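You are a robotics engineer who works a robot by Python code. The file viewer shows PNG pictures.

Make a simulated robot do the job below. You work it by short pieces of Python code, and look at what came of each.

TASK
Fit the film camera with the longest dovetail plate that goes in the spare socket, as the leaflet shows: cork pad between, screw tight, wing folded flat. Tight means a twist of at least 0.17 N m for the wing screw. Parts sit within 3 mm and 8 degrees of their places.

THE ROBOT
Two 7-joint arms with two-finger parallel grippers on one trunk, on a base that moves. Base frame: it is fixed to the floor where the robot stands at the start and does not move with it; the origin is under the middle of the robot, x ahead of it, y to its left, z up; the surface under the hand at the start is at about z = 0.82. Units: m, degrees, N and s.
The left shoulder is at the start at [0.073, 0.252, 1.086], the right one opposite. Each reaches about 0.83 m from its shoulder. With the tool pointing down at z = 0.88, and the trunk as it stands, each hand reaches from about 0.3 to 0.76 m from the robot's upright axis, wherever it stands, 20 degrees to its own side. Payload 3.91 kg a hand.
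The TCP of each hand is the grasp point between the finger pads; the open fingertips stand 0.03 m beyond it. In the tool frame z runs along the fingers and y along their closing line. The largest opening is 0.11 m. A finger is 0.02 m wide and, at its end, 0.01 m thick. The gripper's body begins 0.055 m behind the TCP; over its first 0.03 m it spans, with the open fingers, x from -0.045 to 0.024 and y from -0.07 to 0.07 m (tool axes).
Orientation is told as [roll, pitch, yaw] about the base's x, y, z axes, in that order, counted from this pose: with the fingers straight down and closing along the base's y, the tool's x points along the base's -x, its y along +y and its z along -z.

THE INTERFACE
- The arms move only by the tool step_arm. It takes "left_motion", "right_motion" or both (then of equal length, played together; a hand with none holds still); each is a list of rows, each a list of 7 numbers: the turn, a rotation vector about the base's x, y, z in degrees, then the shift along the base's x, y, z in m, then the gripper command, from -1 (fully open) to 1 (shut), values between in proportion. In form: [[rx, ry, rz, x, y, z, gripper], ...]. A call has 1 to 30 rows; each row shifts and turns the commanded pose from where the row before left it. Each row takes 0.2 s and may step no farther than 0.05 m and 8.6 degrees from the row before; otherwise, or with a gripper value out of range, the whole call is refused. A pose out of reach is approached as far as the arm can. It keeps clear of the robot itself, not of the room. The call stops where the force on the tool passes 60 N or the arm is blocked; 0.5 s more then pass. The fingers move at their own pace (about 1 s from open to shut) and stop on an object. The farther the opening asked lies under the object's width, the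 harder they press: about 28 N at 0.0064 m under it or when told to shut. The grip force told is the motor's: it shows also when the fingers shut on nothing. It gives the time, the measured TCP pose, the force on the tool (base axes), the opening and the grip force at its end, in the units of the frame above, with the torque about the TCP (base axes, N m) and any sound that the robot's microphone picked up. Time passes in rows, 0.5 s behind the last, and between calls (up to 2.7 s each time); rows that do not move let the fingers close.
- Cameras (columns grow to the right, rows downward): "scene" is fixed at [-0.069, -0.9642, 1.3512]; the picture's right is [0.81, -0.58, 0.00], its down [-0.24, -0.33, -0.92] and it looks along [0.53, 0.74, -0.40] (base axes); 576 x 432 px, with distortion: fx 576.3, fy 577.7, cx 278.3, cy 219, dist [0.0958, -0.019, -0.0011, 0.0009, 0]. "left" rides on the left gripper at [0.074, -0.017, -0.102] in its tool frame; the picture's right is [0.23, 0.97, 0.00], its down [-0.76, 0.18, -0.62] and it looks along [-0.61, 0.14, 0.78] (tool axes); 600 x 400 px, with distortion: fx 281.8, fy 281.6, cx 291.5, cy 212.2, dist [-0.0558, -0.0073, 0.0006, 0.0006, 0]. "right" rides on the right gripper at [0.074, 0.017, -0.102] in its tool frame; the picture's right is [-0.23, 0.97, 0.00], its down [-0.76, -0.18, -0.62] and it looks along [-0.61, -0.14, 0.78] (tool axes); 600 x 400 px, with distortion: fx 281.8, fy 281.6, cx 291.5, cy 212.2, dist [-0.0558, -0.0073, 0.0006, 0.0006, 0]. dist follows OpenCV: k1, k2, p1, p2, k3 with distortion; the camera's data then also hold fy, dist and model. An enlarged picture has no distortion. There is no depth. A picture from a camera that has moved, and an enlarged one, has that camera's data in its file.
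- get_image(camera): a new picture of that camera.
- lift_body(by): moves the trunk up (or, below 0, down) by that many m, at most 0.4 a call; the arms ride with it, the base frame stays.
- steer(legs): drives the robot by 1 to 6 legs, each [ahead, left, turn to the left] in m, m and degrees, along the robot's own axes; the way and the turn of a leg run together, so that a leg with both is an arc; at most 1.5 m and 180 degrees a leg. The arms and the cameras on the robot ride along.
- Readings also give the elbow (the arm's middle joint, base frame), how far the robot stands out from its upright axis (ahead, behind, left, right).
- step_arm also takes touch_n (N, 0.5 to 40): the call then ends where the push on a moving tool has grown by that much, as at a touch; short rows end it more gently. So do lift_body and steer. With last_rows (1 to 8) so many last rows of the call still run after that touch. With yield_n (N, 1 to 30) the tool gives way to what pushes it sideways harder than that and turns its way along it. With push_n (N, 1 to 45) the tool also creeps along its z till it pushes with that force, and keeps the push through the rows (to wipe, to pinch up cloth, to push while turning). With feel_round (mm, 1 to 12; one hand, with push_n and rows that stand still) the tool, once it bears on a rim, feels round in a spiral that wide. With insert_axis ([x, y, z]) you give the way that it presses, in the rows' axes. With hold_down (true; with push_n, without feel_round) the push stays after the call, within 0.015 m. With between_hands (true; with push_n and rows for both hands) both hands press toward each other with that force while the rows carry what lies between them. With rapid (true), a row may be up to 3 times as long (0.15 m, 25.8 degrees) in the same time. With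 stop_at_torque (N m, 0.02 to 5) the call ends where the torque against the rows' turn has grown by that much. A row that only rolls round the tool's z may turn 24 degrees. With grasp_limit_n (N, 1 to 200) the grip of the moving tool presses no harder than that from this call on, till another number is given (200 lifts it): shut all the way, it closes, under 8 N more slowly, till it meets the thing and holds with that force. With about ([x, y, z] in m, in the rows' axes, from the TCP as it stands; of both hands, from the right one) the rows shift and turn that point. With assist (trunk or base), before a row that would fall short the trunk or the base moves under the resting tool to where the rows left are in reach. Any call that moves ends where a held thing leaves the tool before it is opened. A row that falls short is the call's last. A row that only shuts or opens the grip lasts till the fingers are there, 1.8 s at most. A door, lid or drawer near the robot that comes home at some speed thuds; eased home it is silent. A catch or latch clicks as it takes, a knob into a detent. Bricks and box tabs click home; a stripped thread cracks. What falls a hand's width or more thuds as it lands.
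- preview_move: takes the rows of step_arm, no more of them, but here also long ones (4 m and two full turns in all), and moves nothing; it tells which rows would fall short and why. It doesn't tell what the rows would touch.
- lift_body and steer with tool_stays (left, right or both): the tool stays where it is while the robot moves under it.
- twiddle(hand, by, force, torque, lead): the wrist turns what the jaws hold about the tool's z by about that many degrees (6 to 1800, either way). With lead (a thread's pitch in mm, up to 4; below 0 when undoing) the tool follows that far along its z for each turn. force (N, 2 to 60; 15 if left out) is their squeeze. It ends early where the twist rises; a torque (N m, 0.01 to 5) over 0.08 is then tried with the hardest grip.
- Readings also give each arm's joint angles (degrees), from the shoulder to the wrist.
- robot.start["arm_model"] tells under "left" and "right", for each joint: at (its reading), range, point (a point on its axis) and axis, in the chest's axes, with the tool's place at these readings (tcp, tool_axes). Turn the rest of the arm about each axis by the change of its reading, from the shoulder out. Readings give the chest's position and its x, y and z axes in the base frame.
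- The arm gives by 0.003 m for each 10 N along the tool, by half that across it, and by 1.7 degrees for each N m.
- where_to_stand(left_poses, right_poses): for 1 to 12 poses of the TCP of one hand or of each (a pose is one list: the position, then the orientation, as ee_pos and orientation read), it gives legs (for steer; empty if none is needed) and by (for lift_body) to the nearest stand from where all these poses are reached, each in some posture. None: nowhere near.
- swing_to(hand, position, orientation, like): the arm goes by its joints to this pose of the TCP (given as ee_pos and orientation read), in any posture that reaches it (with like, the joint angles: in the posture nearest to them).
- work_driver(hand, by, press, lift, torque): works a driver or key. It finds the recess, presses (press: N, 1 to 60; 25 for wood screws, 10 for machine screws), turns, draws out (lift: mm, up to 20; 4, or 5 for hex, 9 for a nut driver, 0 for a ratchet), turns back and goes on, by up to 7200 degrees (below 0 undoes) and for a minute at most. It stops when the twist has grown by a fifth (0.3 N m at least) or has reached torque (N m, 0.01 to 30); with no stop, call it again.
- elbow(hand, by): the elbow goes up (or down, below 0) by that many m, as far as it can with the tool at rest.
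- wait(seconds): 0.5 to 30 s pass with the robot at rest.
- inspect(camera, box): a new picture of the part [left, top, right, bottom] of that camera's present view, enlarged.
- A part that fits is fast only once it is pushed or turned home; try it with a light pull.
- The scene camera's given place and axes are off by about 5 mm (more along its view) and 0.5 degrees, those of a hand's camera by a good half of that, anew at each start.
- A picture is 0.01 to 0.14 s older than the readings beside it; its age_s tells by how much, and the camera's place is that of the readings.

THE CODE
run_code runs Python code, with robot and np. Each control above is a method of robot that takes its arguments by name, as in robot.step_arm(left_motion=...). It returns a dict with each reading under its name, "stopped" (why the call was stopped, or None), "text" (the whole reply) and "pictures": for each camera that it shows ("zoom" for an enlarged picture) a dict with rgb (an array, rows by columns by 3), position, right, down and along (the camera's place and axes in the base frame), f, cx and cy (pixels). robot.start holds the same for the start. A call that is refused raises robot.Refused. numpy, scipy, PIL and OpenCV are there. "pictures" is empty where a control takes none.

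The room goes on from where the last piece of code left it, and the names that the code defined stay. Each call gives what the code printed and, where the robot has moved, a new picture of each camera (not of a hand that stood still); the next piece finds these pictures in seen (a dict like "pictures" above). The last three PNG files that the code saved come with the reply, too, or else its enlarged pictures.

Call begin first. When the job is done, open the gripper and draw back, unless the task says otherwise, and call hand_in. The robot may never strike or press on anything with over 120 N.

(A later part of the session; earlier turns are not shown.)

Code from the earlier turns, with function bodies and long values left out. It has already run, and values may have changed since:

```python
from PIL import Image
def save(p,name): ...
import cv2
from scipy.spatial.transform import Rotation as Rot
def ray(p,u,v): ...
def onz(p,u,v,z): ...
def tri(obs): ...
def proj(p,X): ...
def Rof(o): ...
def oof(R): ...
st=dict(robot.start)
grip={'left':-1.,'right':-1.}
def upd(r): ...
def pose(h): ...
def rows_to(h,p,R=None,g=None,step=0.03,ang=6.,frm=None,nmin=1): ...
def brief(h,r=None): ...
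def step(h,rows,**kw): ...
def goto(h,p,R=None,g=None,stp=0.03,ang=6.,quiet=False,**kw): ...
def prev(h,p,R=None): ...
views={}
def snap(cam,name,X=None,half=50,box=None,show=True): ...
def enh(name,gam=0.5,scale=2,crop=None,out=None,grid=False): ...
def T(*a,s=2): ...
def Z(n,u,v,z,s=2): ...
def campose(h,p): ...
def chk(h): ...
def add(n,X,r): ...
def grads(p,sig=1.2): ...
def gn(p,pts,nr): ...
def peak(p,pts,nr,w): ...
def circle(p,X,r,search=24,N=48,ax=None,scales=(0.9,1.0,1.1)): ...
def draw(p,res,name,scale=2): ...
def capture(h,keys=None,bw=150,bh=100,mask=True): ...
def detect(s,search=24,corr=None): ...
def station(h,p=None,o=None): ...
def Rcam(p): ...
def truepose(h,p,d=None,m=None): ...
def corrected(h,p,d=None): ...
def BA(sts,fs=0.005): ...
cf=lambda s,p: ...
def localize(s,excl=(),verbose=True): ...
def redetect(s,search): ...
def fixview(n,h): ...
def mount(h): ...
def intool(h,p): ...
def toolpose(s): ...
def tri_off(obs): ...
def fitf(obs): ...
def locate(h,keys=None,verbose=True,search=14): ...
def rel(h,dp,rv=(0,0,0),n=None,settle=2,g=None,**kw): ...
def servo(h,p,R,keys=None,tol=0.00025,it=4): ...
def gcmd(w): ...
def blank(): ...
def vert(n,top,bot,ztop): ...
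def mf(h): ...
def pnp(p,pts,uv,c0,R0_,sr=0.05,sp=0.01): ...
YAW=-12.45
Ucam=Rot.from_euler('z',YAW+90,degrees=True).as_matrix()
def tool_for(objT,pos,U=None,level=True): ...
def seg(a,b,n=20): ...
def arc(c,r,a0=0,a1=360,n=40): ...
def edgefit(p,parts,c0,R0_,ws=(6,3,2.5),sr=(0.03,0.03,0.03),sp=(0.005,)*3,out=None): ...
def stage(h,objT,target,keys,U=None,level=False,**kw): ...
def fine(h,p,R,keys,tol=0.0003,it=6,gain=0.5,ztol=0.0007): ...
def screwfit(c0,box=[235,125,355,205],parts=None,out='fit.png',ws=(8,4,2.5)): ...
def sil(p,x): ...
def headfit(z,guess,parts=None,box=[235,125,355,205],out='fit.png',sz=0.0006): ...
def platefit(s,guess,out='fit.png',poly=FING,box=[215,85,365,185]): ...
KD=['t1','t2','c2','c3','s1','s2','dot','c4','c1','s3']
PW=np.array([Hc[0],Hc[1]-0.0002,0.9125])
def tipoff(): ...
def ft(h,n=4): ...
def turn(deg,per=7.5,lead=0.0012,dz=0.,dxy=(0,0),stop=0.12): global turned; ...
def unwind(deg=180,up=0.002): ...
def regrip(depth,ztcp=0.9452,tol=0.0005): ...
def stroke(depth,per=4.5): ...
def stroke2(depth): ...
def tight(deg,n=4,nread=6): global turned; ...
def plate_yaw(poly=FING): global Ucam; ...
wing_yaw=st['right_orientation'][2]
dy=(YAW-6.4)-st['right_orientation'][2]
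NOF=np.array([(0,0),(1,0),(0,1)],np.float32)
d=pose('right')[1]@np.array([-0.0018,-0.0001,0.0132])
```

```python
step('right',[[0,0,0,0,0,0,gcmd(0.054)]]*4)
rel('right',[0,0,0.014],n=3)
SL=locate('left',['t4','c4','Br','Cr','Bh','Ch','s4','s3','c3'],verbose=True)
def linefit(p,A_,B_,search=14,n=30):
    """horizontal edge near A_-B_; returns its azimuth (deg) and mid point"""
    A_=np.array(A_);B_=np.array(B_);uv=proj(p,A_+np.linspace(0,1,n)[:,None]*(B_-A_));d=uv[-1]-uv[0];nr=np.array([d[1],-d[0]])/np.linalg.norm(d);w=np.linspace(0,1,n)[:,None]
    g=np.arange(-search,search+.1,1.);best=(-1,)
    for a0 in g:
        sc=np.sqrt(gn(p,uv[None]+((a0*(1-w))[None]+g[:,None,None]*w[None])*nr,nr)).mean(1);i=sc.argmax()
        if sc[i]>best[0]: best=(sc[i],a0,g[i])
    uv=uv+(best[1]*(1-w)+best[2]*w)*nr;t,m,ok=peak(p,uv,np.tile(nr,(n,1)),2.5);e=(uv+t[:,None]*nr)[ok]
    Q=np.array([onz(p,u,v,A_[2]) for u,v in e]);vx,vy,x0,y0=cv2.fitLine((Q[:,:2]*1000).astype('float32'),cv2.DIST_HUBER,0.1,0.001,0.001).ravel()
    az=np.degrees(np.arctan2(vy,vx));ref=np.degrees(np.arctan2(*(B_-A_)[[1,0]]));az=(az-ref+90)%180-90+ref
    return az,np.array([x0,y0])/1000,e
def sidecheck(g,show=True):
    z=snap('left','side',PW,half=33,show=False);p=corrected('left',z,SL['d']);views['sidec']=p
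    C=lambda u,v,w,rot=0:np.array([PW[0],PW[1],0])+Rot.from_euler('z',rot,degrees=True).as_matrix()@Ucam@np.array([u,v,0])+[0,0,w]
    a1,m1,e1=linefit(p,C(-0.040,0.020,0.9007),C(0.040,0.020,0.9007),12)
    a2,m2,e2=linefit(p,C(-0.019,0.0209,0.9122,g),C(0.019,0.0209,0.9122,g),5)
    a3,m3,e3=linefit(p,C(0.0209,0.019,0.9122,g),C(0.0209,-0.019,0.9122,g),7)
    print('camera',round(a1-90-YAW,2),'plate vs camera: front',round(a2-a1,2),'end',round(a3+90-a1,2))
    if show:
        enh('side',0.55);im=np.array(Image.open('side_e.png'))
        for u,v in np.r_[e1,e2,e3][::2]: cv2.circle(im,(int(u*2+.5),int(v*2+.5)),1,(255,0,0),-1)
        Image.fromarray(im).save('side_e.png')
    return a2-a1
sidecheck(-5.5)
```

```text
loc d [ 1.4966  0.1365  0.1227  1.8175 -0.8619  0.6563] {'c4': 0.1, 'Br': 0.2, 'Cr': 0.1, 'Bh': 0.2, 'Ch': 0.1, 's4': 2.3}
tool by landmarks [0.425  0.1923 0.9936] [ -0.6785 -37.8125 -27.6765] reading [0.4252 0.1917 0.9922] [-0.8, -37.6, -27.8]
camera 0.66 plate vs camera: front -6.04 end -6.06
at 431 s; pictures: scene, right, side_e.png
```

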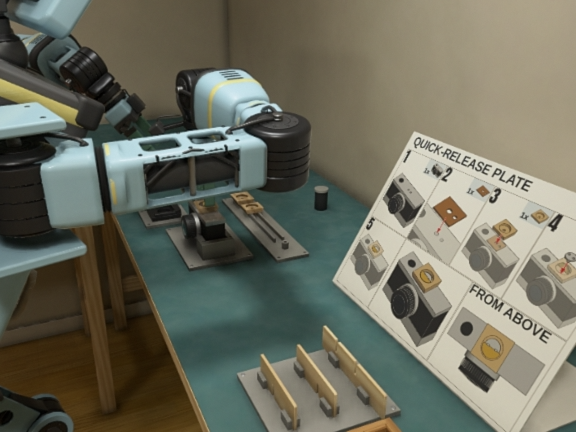

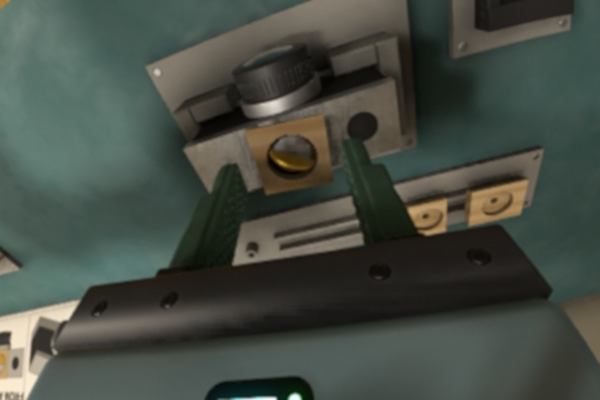

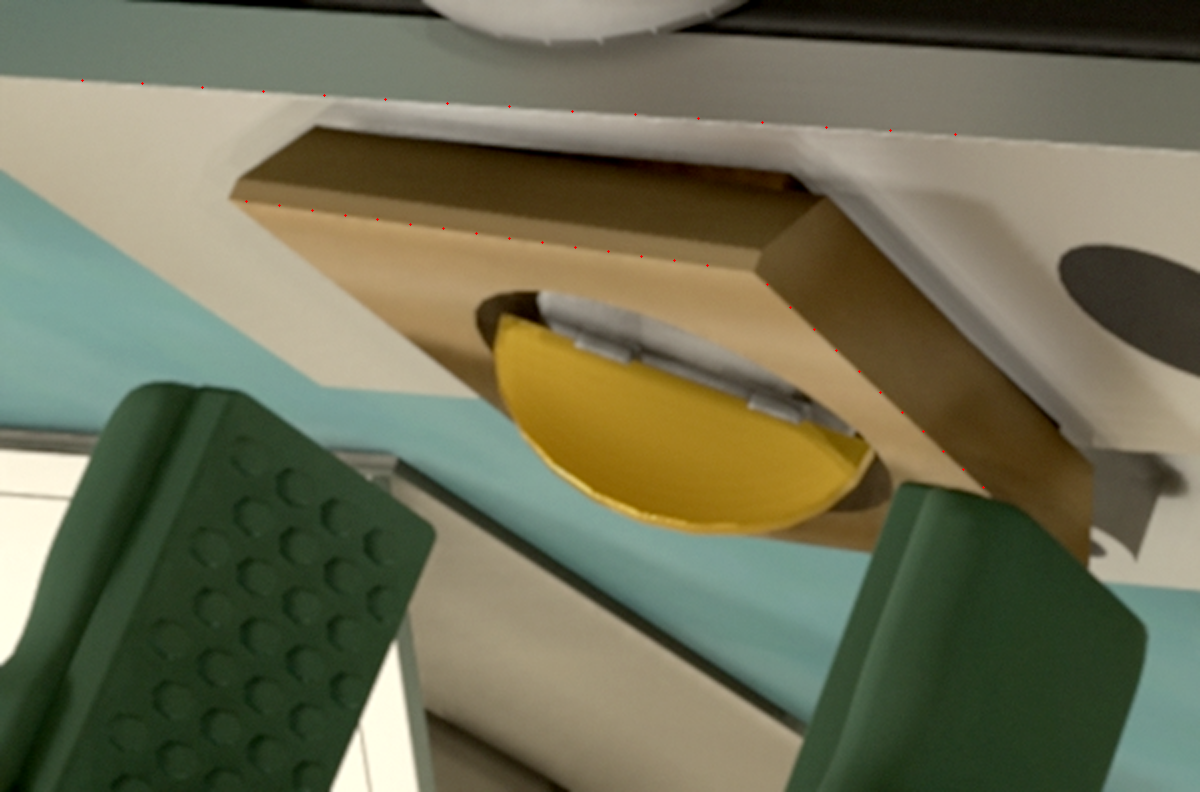

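```python
def toyaw(y,per=14):
    dy=y-st['right_orientation'][2]
    j=st['right_joint angles'][6]
    while j-dy>165: dy+=360
    while j-dy<-165: dy-=360
    n=max(1,int(np.ceil(abs(dy)/per)));step('right',[[0,0,dy/n,0,0,0,grip['right']]]*n+[[0,0,0,0,0,0,grip['right']]]*2);brief('right')
toyaw(-136.2)
step('right',[[0,0,0,0,0,0,gcmd(0.036)]]*3)
regrip(0.0035,ztcp=0.9447)
r=step('right',[[0,0,-3,0,0,0,1.0]]*4,stop_at_torque=0.2);brief('right');print(ft('right',2))
sidecheck(-6)
```

```text
right t 433.3 pos [ 0.4444 -0.0198  0.9502] ori [-0.2, 0.0, -136.1] F [0.0, 0.9, 0.2] T [0.0, 0.02, 0.01] open 0.054 gf 0.0 stopped None
edgefit [-1.6769 -1.0062 41.4622] rot [-0.0283  0.0006 -0.    ] ok 0.92 med 0.17
edgefit [ 0.6332  0.5787 37.7527] rot [-0.0273 -0.0007 -0.    ] ok 0.9 med 0.15
edgefit [ 0.6309  0.554  35.7453] rot [-0.0267 -0.0011 -0.    ] ok 0.9 med 0.18
tcp z 0.9442417745210049 head top z 0.9084964282672753
right t 439.5 pos [ 0.4407 -0.021   0.945 ] ori [-0.1, 0.0, -136.1] F [0.2, 0.4, -0.3] T [-0.03, -0.05, -0.03] open 0.0011 gf 28.0 stopped None
[-0.26  0.09 -0.17]
right t 442.8 pos [ 0.4409 -0.0209  0.9451] ori [0.0, -0.1, -148.1] F [-0.8, -0.3, -1.9] T [-0.05, -0.02, 0.05] open 0.0011 gf 28.5 stopped None
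(array([-0.125, -0.22 , -2.175]), array([-0.03, -0.02,  0.06]))
camera -0.46 plate vs camera: front -6.93 end -6.48
at 444 s; pictures: scene, right, fit.png, side_e.png
```

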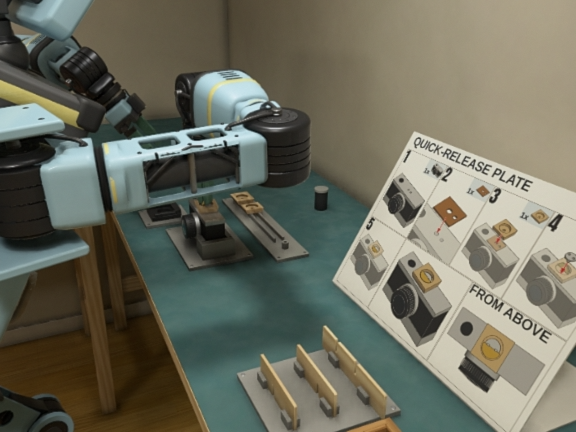

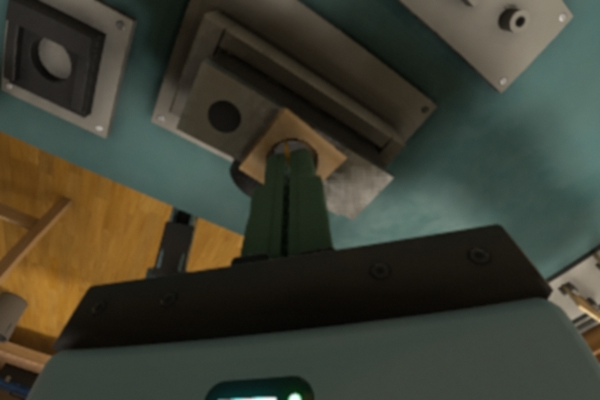

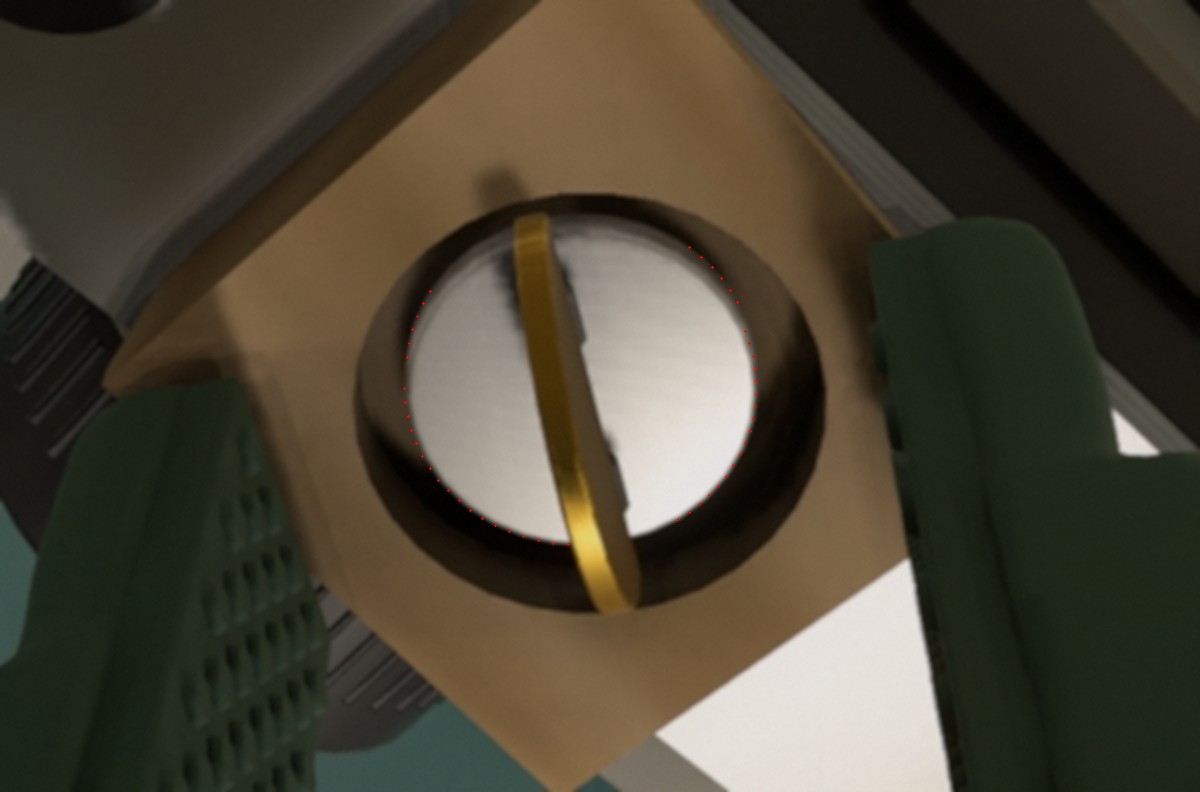

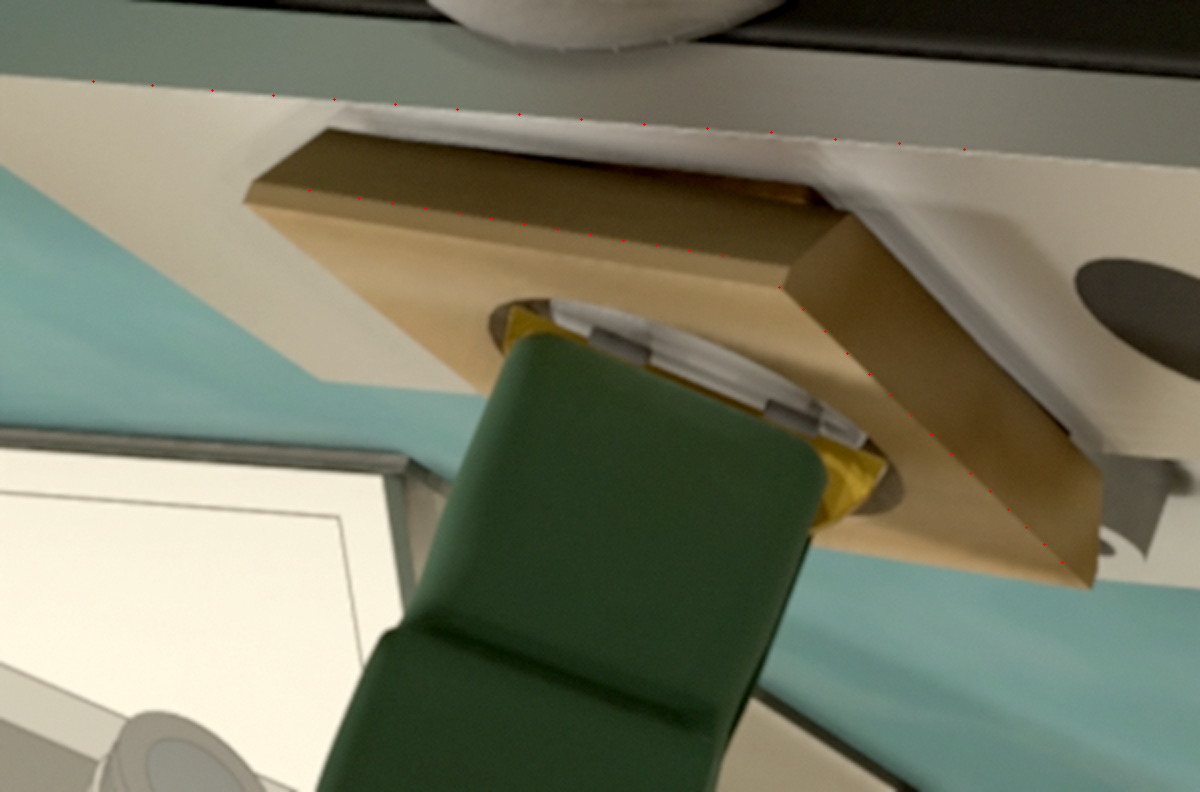

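```python
turned=1265.5+148.1-137.2+0.6
def unturn(deg,per=6):
    global turned
    n=int(round(deg/per));y0=st['right_orientation'][2]
    r=step('right',[[0,0,deg/n,0,0,0.00127*deg/360/n,1.0]]*n,stop_at_torque=0.25)
    turned-=(st['right_orientation'][2]-y0+20)%360-20
    print('total',round(turned,1),st['right_orientation'],st['right_ft_torque'],st['right_force'],st['right_joint angles'][6])
g=-6.7
for k in range(3):
    unturn(60);g=sidecheck(g+2,show=True)
```

```text
total 1216.9 [0.4, 0.0, -88.1] [-0.01, -0.02, -0.02] [0.2, -1.6, -0.4] -4.0
camera 0.66 plate vs camera: front -5.89 end -6.64
total 1157.1 [0.0, -0.2, -28.3] [0.03, -0.03, -0.02] [0.6, -1.5, -0.2] -64.0
camera 0.45 plate vs camera: front -4.99 end -5.92
total 1097.0 [0.0, -0.1, 31.8] [0.03, 0.04, -0.03] [0.3, -0.3, -0.4] -124.2
camera 0.19 plate vs camera: front -5.07 end -5.91
at 451 s; pictures: scene, right, side_e.png
```

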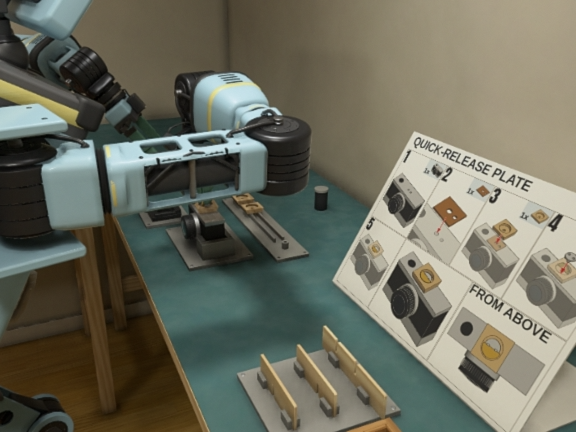

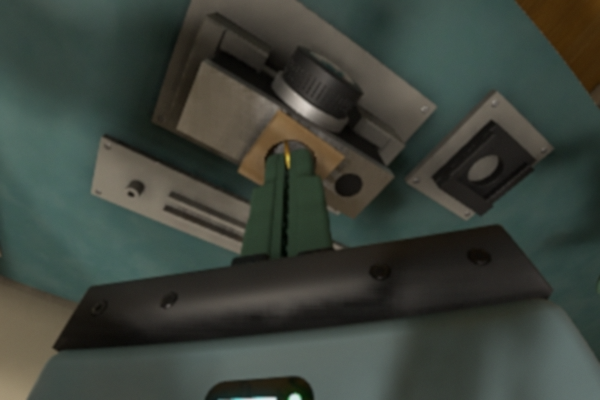

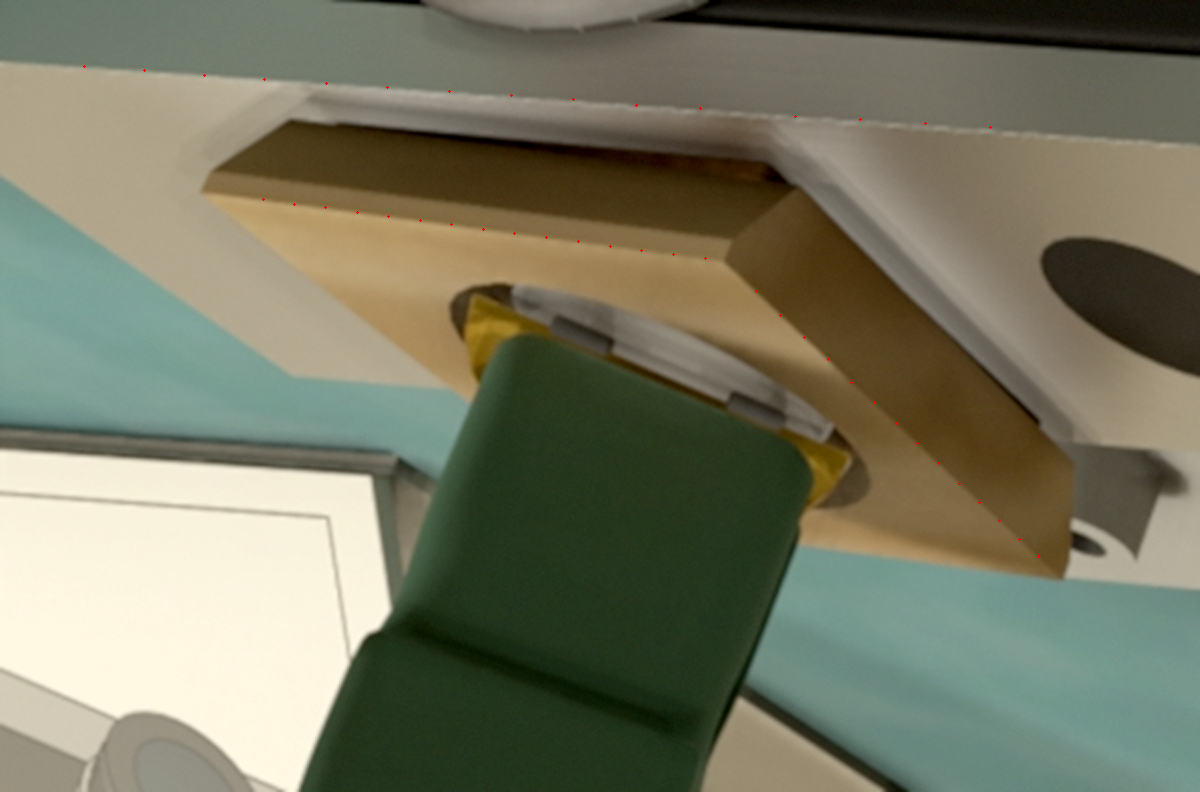

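```python
wing_yaw=st['right_orientation'][2];print('wing yaw',wing_yaw)
step('right',[[0,0,0,0,0,0,gcmd(0.054)]]*5)
rel('right',[0,0,0.004],n=1)
toyaw(YAW-5.3)
plate_yaw.g=-5.3
s=locate('right',KD,verbose=False)
U_=Ucam;Ucam=Rot.from_euler('z',-5.3,degrees=True).as_matrix()@U_
c,U=platefit(s,PW,poly=NOF);Ucam=U_
d=s['tool'][1]@(c-np.array([0.0002,0.0006,0.0238]));print(d)
rel('right',d*[0.8,0.8,1],n=6,touch_n=4);brief('right')
assert not st['stopped']
plate_yaw(NOF)
step('right',[[0,0,0,0,0,0,1.0]]*6,grasp_limit_n=20);brief('right');print(ft('right',2))
r=step('right',[[0,0,0.75,0,0,0,1.0]]*10,stop_at_torque=0.15);brief('right');print(ft('right',2))
sidecheck(st['right_orientation'][2]-YAW)
```

```text
wing yaw 31.8
right t 455.5 pos [ 0.4405 -0.0202  0.9498] ori [-0.1, 0.0, -17.7] F [-0.3, 0.8, 0.7] T [-0.01, 0.0, -0.03] open 0.0537 gf 0.1 stopped None
edgefit [-0.4659  0.1808 36.7946] rot [ 0.0132 -0.0866 -0.5365] ok 0.91 med 0.21
[ 0.0005 -0.0006 -0.013 ]
right t 457.3 pos [ 0.4422 -0.0214  0.9344] ori [-0.1, 0.0, -17.7] F [-0.8, 0.6, -0.8] T [0.02, 0.0, 0.02] open 0.0537 gf 0.1 stopped None
edgefit [ 0.3917  0.1943 23.2485] rot [ 0.0712 -0.0346 -0.5054] ok 0.91 med 0.21
plate yaw off -4.79 centre off [ 0.5103 -0.414   0.4319]
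right t 459.3 pos [ 0.4422 -0.0215  0.9344] ori [-0.1, 0.1, -17.7] F [0.5, -0.3, 0.0] T [-0.01, 0.0, 0.01] open 0.0413 gf 18.5 stopped None
(array([ 0.13 , -0.23 ,  0.095]), array([ 0.   ,  0.01 , -0.015]))
right t 462.8 pos [ 0.4418 -0.0214  0.9345] ori [0.0, 0.0, -10.2] F [-0.7, 0.2, 1.0] T [-0.06, 0.03, -0.01] open 0.0413 gf 18.5 stopped None
(array([-0.45 ,  0.16 ,  0.055]), array([ 0.015,  0.04 , -0.01 ]))
camera 0.07 plate vs camera: front 2.74 end 4.95
at 464 s; pictures: scene, right, fit.png, side_e.png
```

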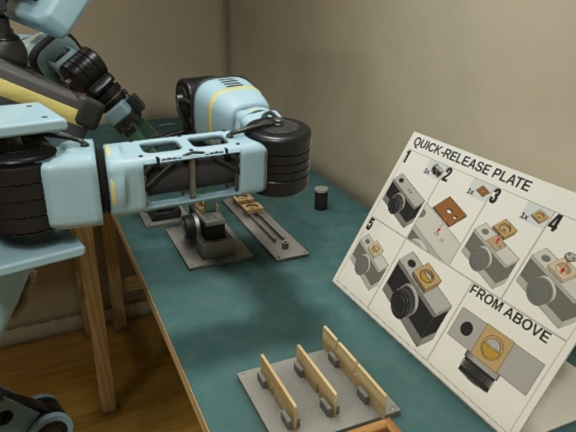

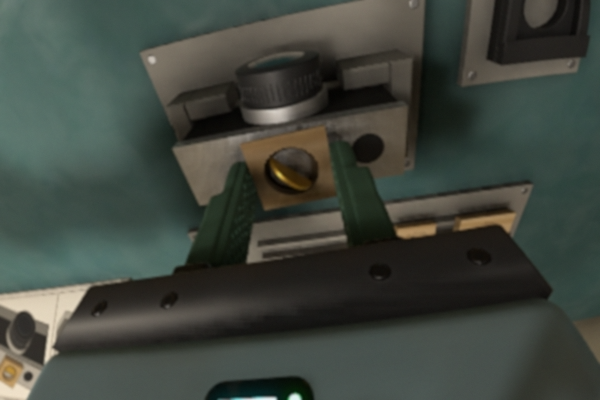

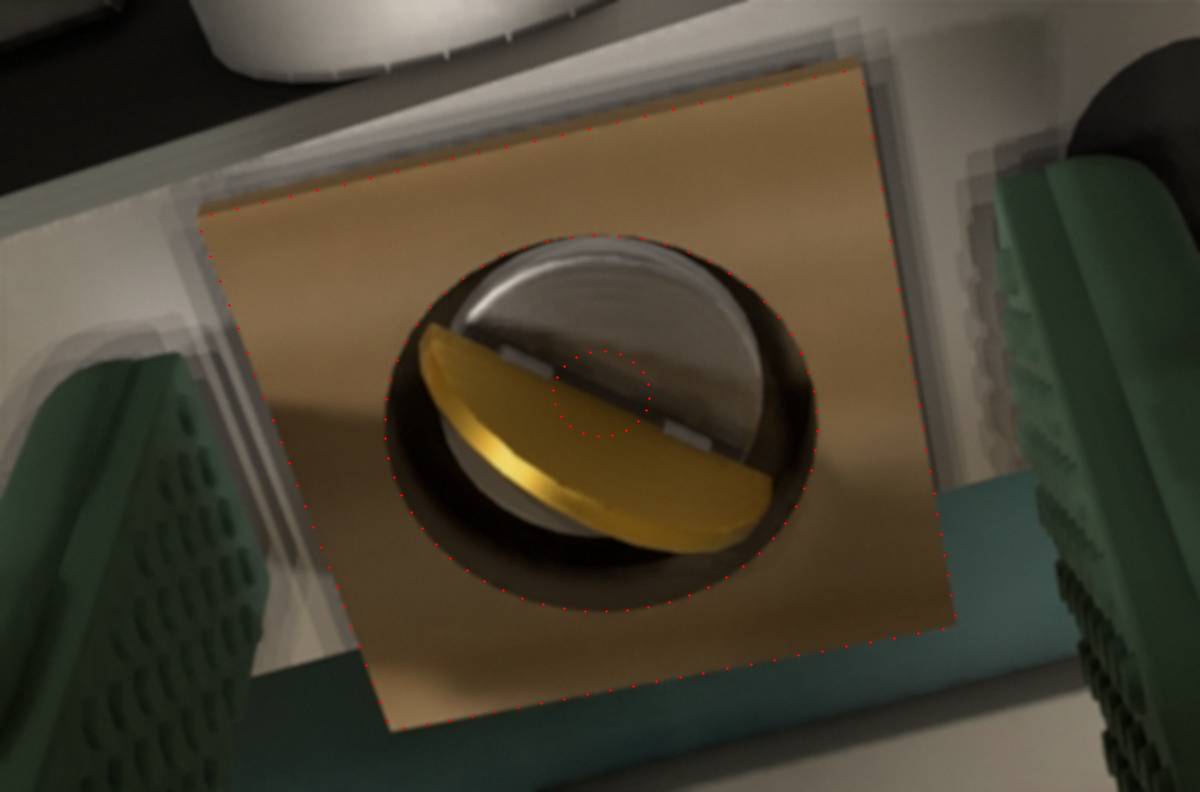

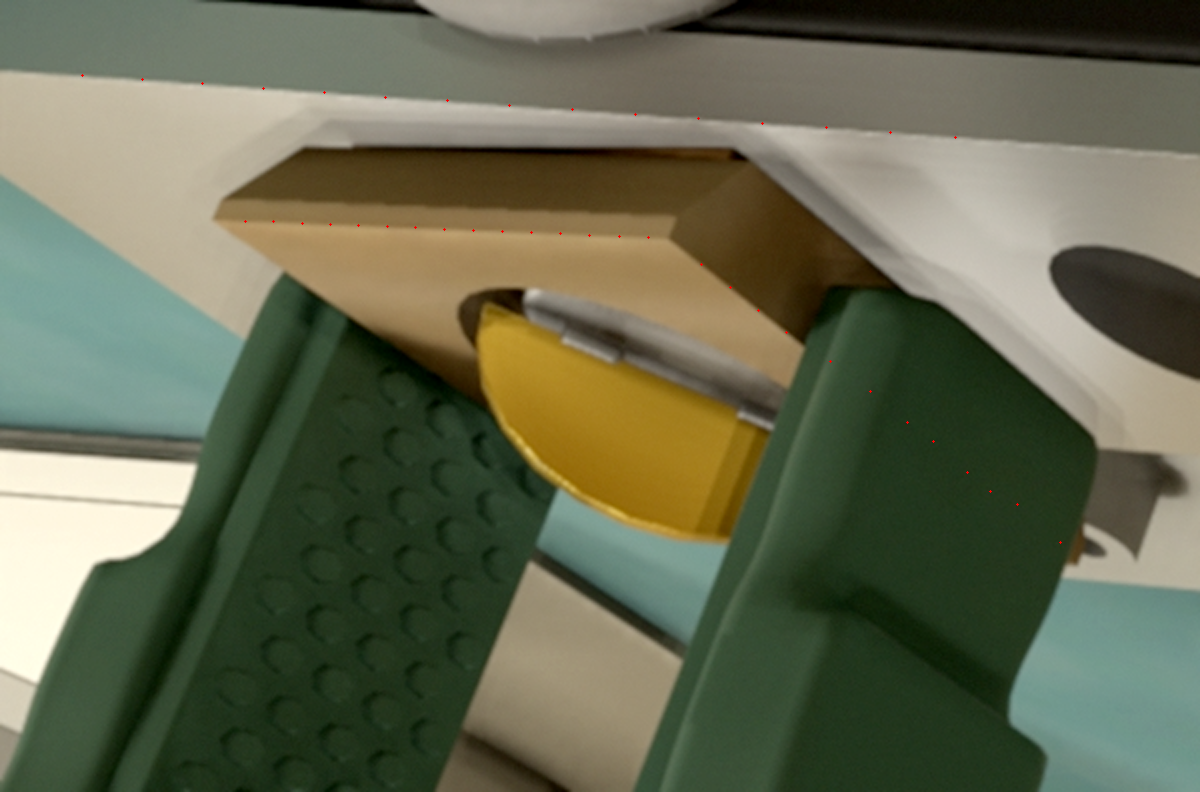

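```python
def padyaw(p1,p2,cam=((0,70),(1200,153))):
    A_,B_=[Z('sidec',*q,0.9007) for q in (p1,p2)];C_,D_=[Z('sidec',*q,0.9007) for q in cam]
    f=lambda v:np.degrees(np.arctan2(v[1],v[0]))
    print('pad vs camera',round(f(B_-A_)-f(D_-C_),2),'len',np.linalg.norm(B_-A_)*1000)
enh('side',0.6,scale=4,crop=(130,50,400,110),out='padedge.png')
padyaw((352,146),(728,149))
```

```text
pad vs camera 4.43 len 36.845762676910404
at 464 s; pictures: padedge.png
```

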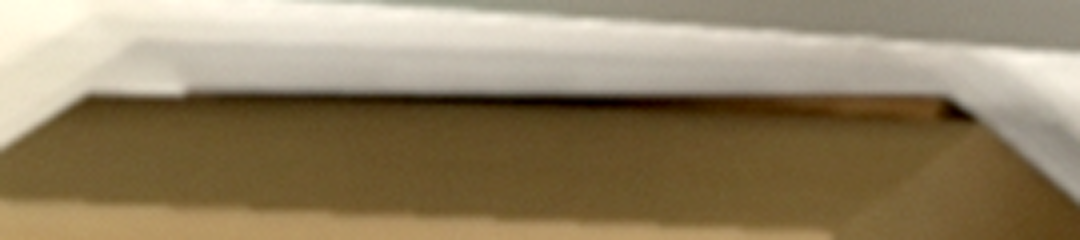

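```python
step('right',[[0,0,0,0,0,0,gcmd(0.054)]]*4,grasp_limit_n=200)
rel('right',[0,0,0.014],n=3)
toyaw(wing_yaw)
step('right',[[0,0,0,0,0,0,gcmd(0.036)]]*3)
regrip(0.003,ztcp=0.9449)
def run(deg,n,stop,nread=2):
    global turned
    y0=st['right_orientation'][2]
    r=step('right',[[0,0,-deg/n,0,0,-0.00127*deg/360/n,1.0]]*n,stop_at_torque=stop)
    T0=st['right_ft_torque'][2];extra=[l for l in r['text'].split('\n') if not l.startswith(('left','right','time','trunk','robot','stands','chest'))]
    F,T_=ft('right',nread);dy=(y0-st['right_orientation'][2]+20)%360-20;turned+=dy
    print('total',round(turned,1),'yaw',st['right_orientation'][2],'j7',st['right_joint angles'][6],'Tz first',T0,'mean T',T_.round(3),'F',F.round(1),'open',st['right_opening'],st['right_grasp_force'],extra)
run(210,30,0.15)
g=sidecheck(1)
```

```text
right t 467.1 pos [ 0.4427 -0.0207  0.9509] ori [0.1, -0.1, 31.7] F [-0.2, 0.7, -0.6] T [0.01, -0.04, -0.03] open 0.0542 gf 0.1 stopped None
edgefit [ 1.6751  1.0476 41.2947] rot [-0.0157  0.0033 -0.    ] ok 0.94 med 0.24
edgefit [-0.325   1.8689 35.7107] rot [-0.0133  0.0051 -0.    ] ok 0.94 med 0.24
edgefit [ 0.3096  0.5868 35.7348] rot [-0.0151  0.0069 -0.    ] ok 0.94 med 0.23
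tcp z 0.9451170325541525 head top z 0.9093822009952733
right t 472.5 pos [ 0.4412 -0.0214  0.9452] ori [0.1, 0.0, 31.6] F [0.3, -0.1, 0.9] T [-0.04, -0.02, -0.03] open 0.0009 gf 28.7 stopped None
[ 0.29 -0.7  -0.14]
STOPPED stopped in row 26 (right hand): the torque grew by the amount asked; the commanded pose is now the measured one
total 1273.0 yaw -144.4 j7 51.8 Tz first -0.07 mean T [-0.055  0.025 -0.045] F [ 0.7  0.1 -0.1] open 0.0009 27.6 ['stopped in row 26 (right hand): the torque grew by the amount asked; the commanded pose is now the measured one']
camera 0.3 plate vs camera: front 0.04 end -0.53
at 482 s; pictures: scene, right, fit.png, side_e.png
```

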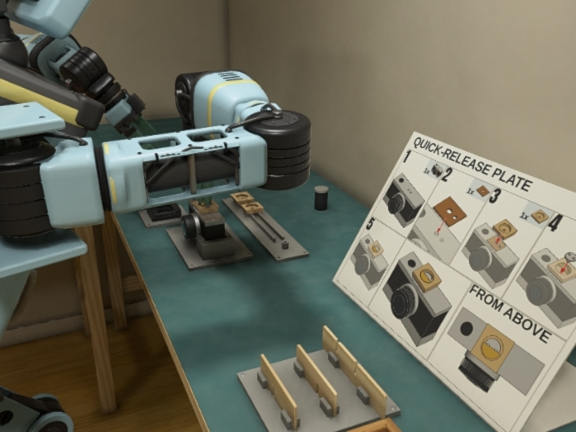

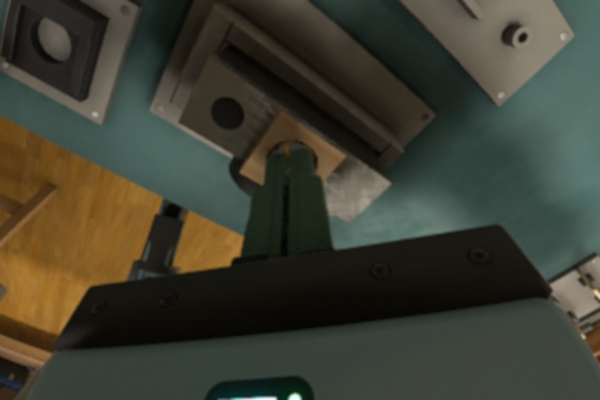

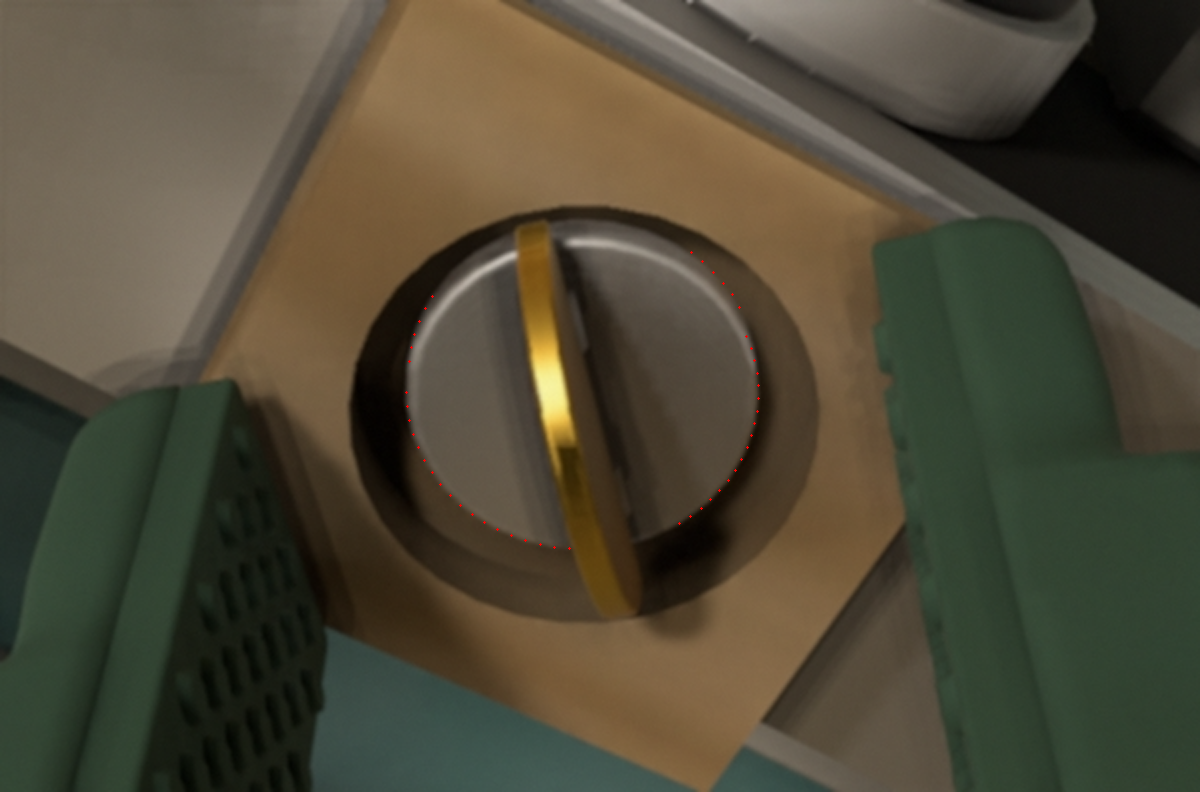

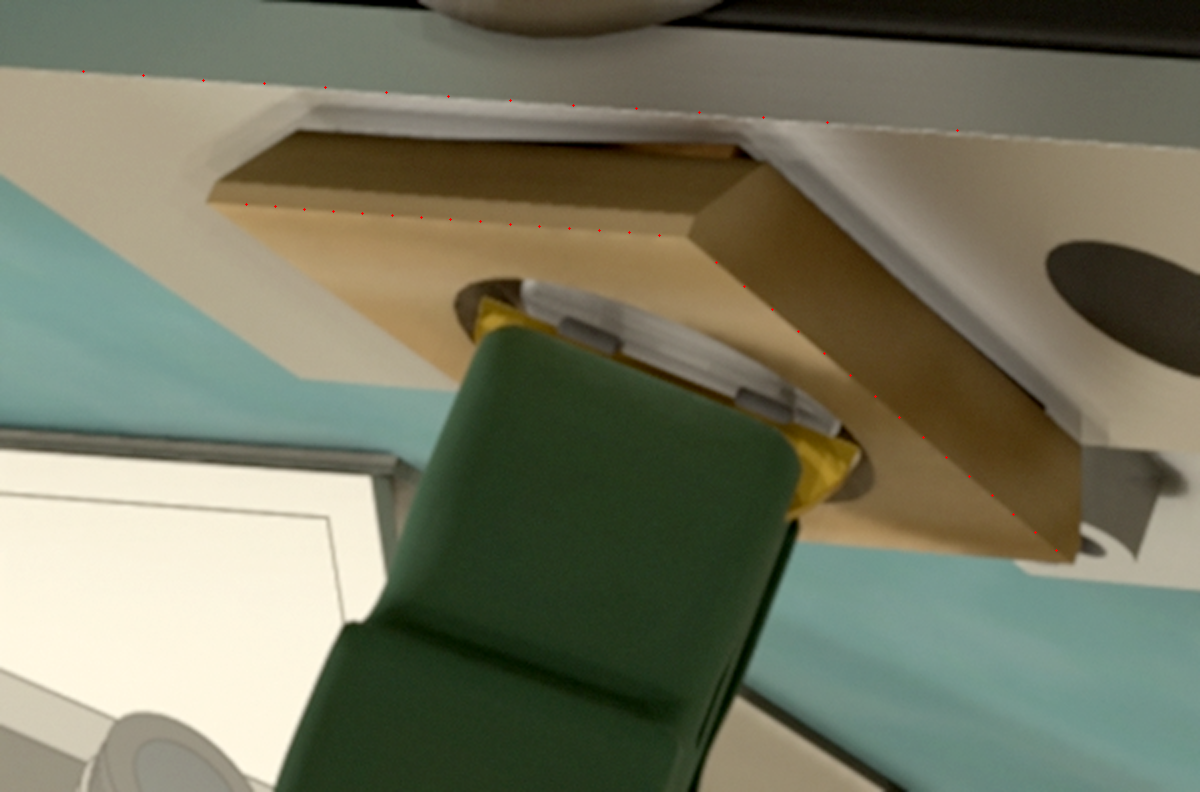

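```python
run(35,9,0.32,nread=4)
g=sidecheck(-1)
```

```text
total 1307.8 yaw -179.2 j7 86.7 Tz first 0.25 mean T [ 0.005 -0.002  0.155] F [1.4 0.  2.5] open 0.001 28.2 []
camera -0.32 plate vs camera: front -3.39 end -4.34
at 489 s; pictures: scene, right, side_e.png
```

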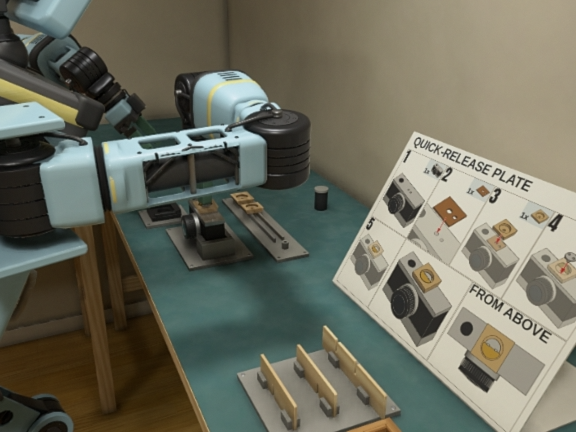

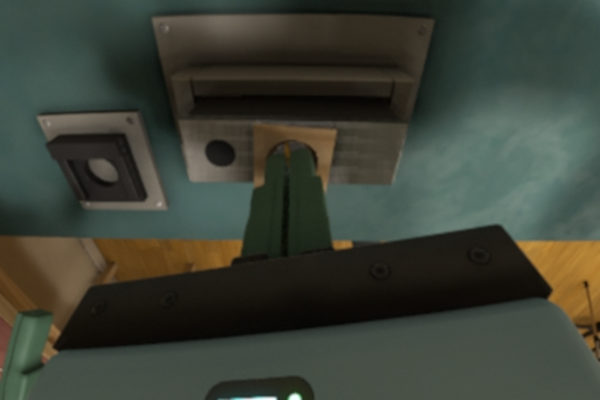

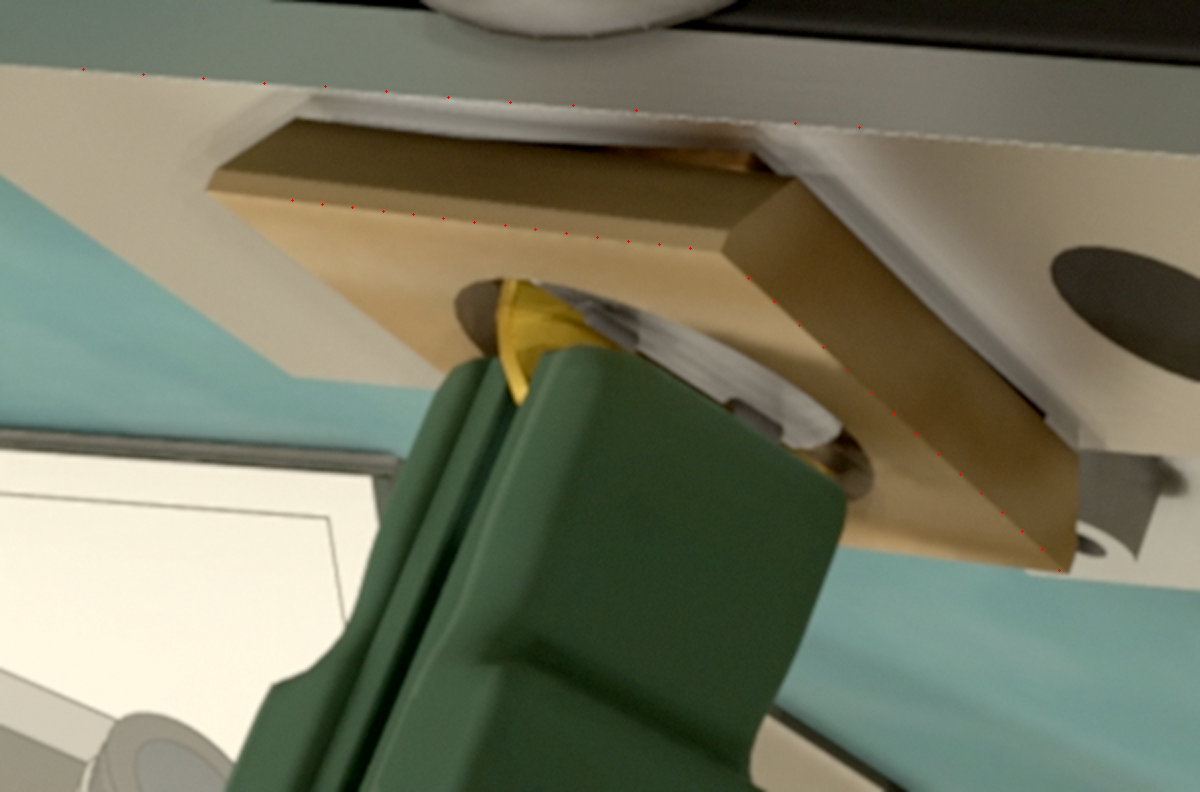

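```python
print('before',ft('right',3))
y0=st['right_orientation'][2]
r=step('right',[[0,0,-1.5,0,0,0,1.0]]*6,stop_at_torque=0.3)
log=[st['right_ft_torque'][2]];print([l for l in r['text'].split('\n') if not l.startswith(('left','right','time','trunk','robot','stands','chest'))])
for i in range(5):
    upd(robot.wait(seconds=0.5));log.append(st['right_ft_torque'][2])
turned+=(y0-st['right_orientation'][2]+20)%360-20
print(turned,log);brief('right')
g=sidecheck(-4.5)
```

```text
before (array([ 1.64  , -0.9233,  2.8167]), array([-0.03  , -0.0633,  0.0767]))
[]
1316.5 [0.29, 0.19, 0.16, 0.16, 0.16, 0.12]
right t 495.6 pos [ 0.441  -0.022   0.9451] ori [-0.2, 0.4, 172.1] F [1.2, 1.2, 1.0] T [-0.08, 0.02, 0.12] open 0.001 gf 27.4 stopped None
camera -0.39 plate vs camera: front -5.4 end -6.06
at 496 s; pictures: scene, right, side_e.png
```

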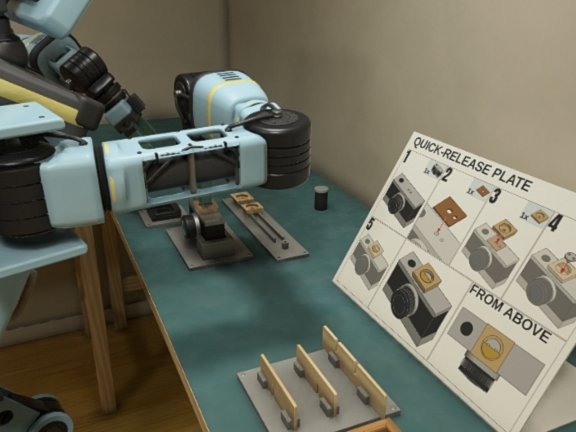

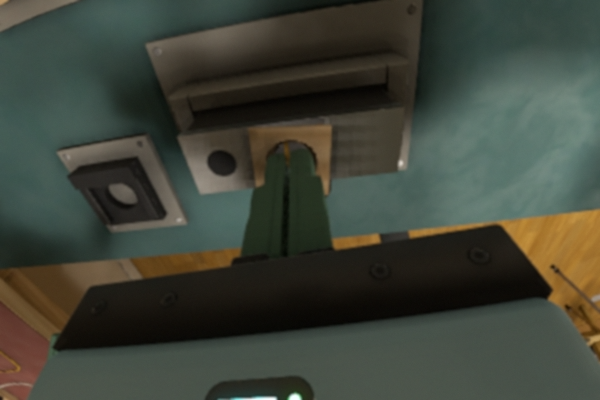

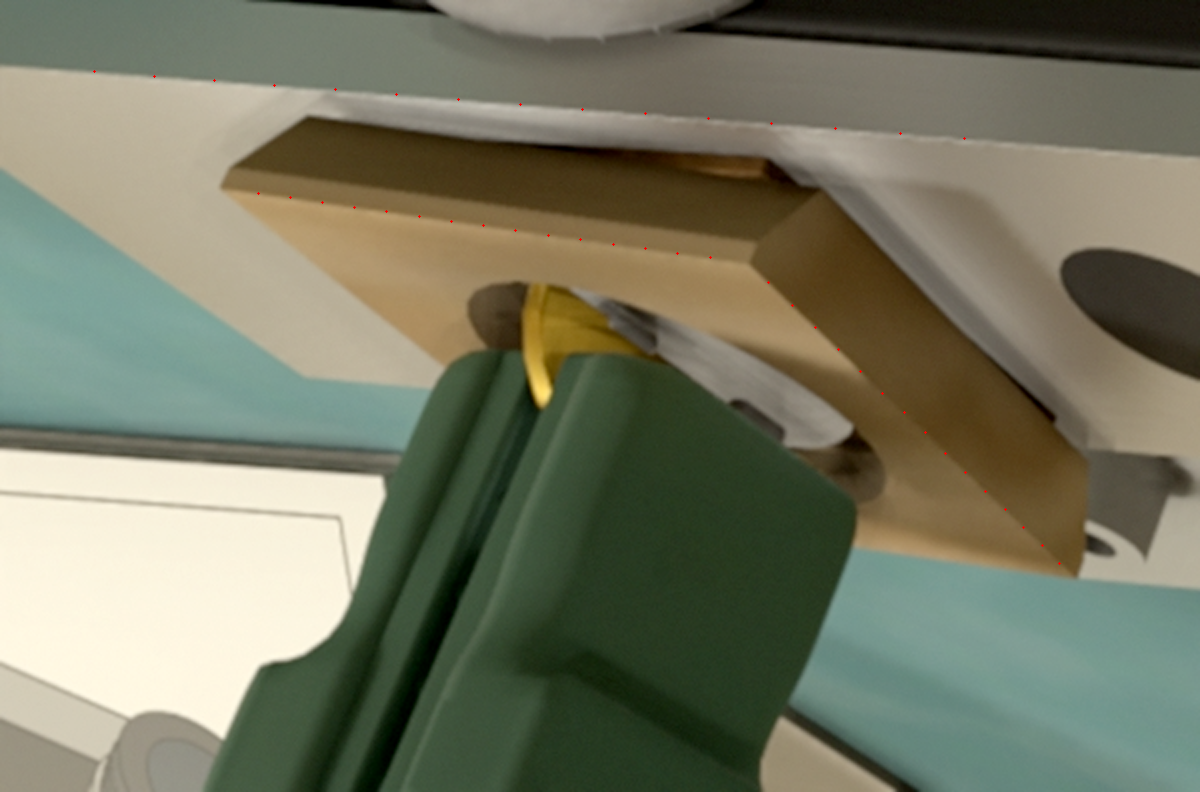

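```python
y0=st['right_orientation'][2]
r=step('right',[[0,0,220/30,0,0,0.00127*220/360/30,1.0]]*30,stop_at_torque=0.55)
turned-=(st['right_orientation'][2]-y0+20)%360-20;print(turned);brief('right');print(st['right_joint angles'])
wing_yaw=st['right_orientation'][2]
g=sidecheck(-3.5)
enh('side',0.6,scale=4,crop=(130,45,430,115),out='padedge.png')
```

```text
1096.5
right t 502.4 pos [ 0.4412 -0.0219  0.9456] ori [-0.1, 0.1, 32.1] F [1.0, -1.4, 3.8] T [-0.03, 0.05, -0.05] open 0.001 gf 28.2 stopped None
[120.0, 17.5, -83.0, 105.1, -88.4, 96.8, -124.4]
camera 0.16 plate vs camera: front -2.71 end -3.19
at 502 s; pictures: scene, right, side_e.png, padedge.png
```

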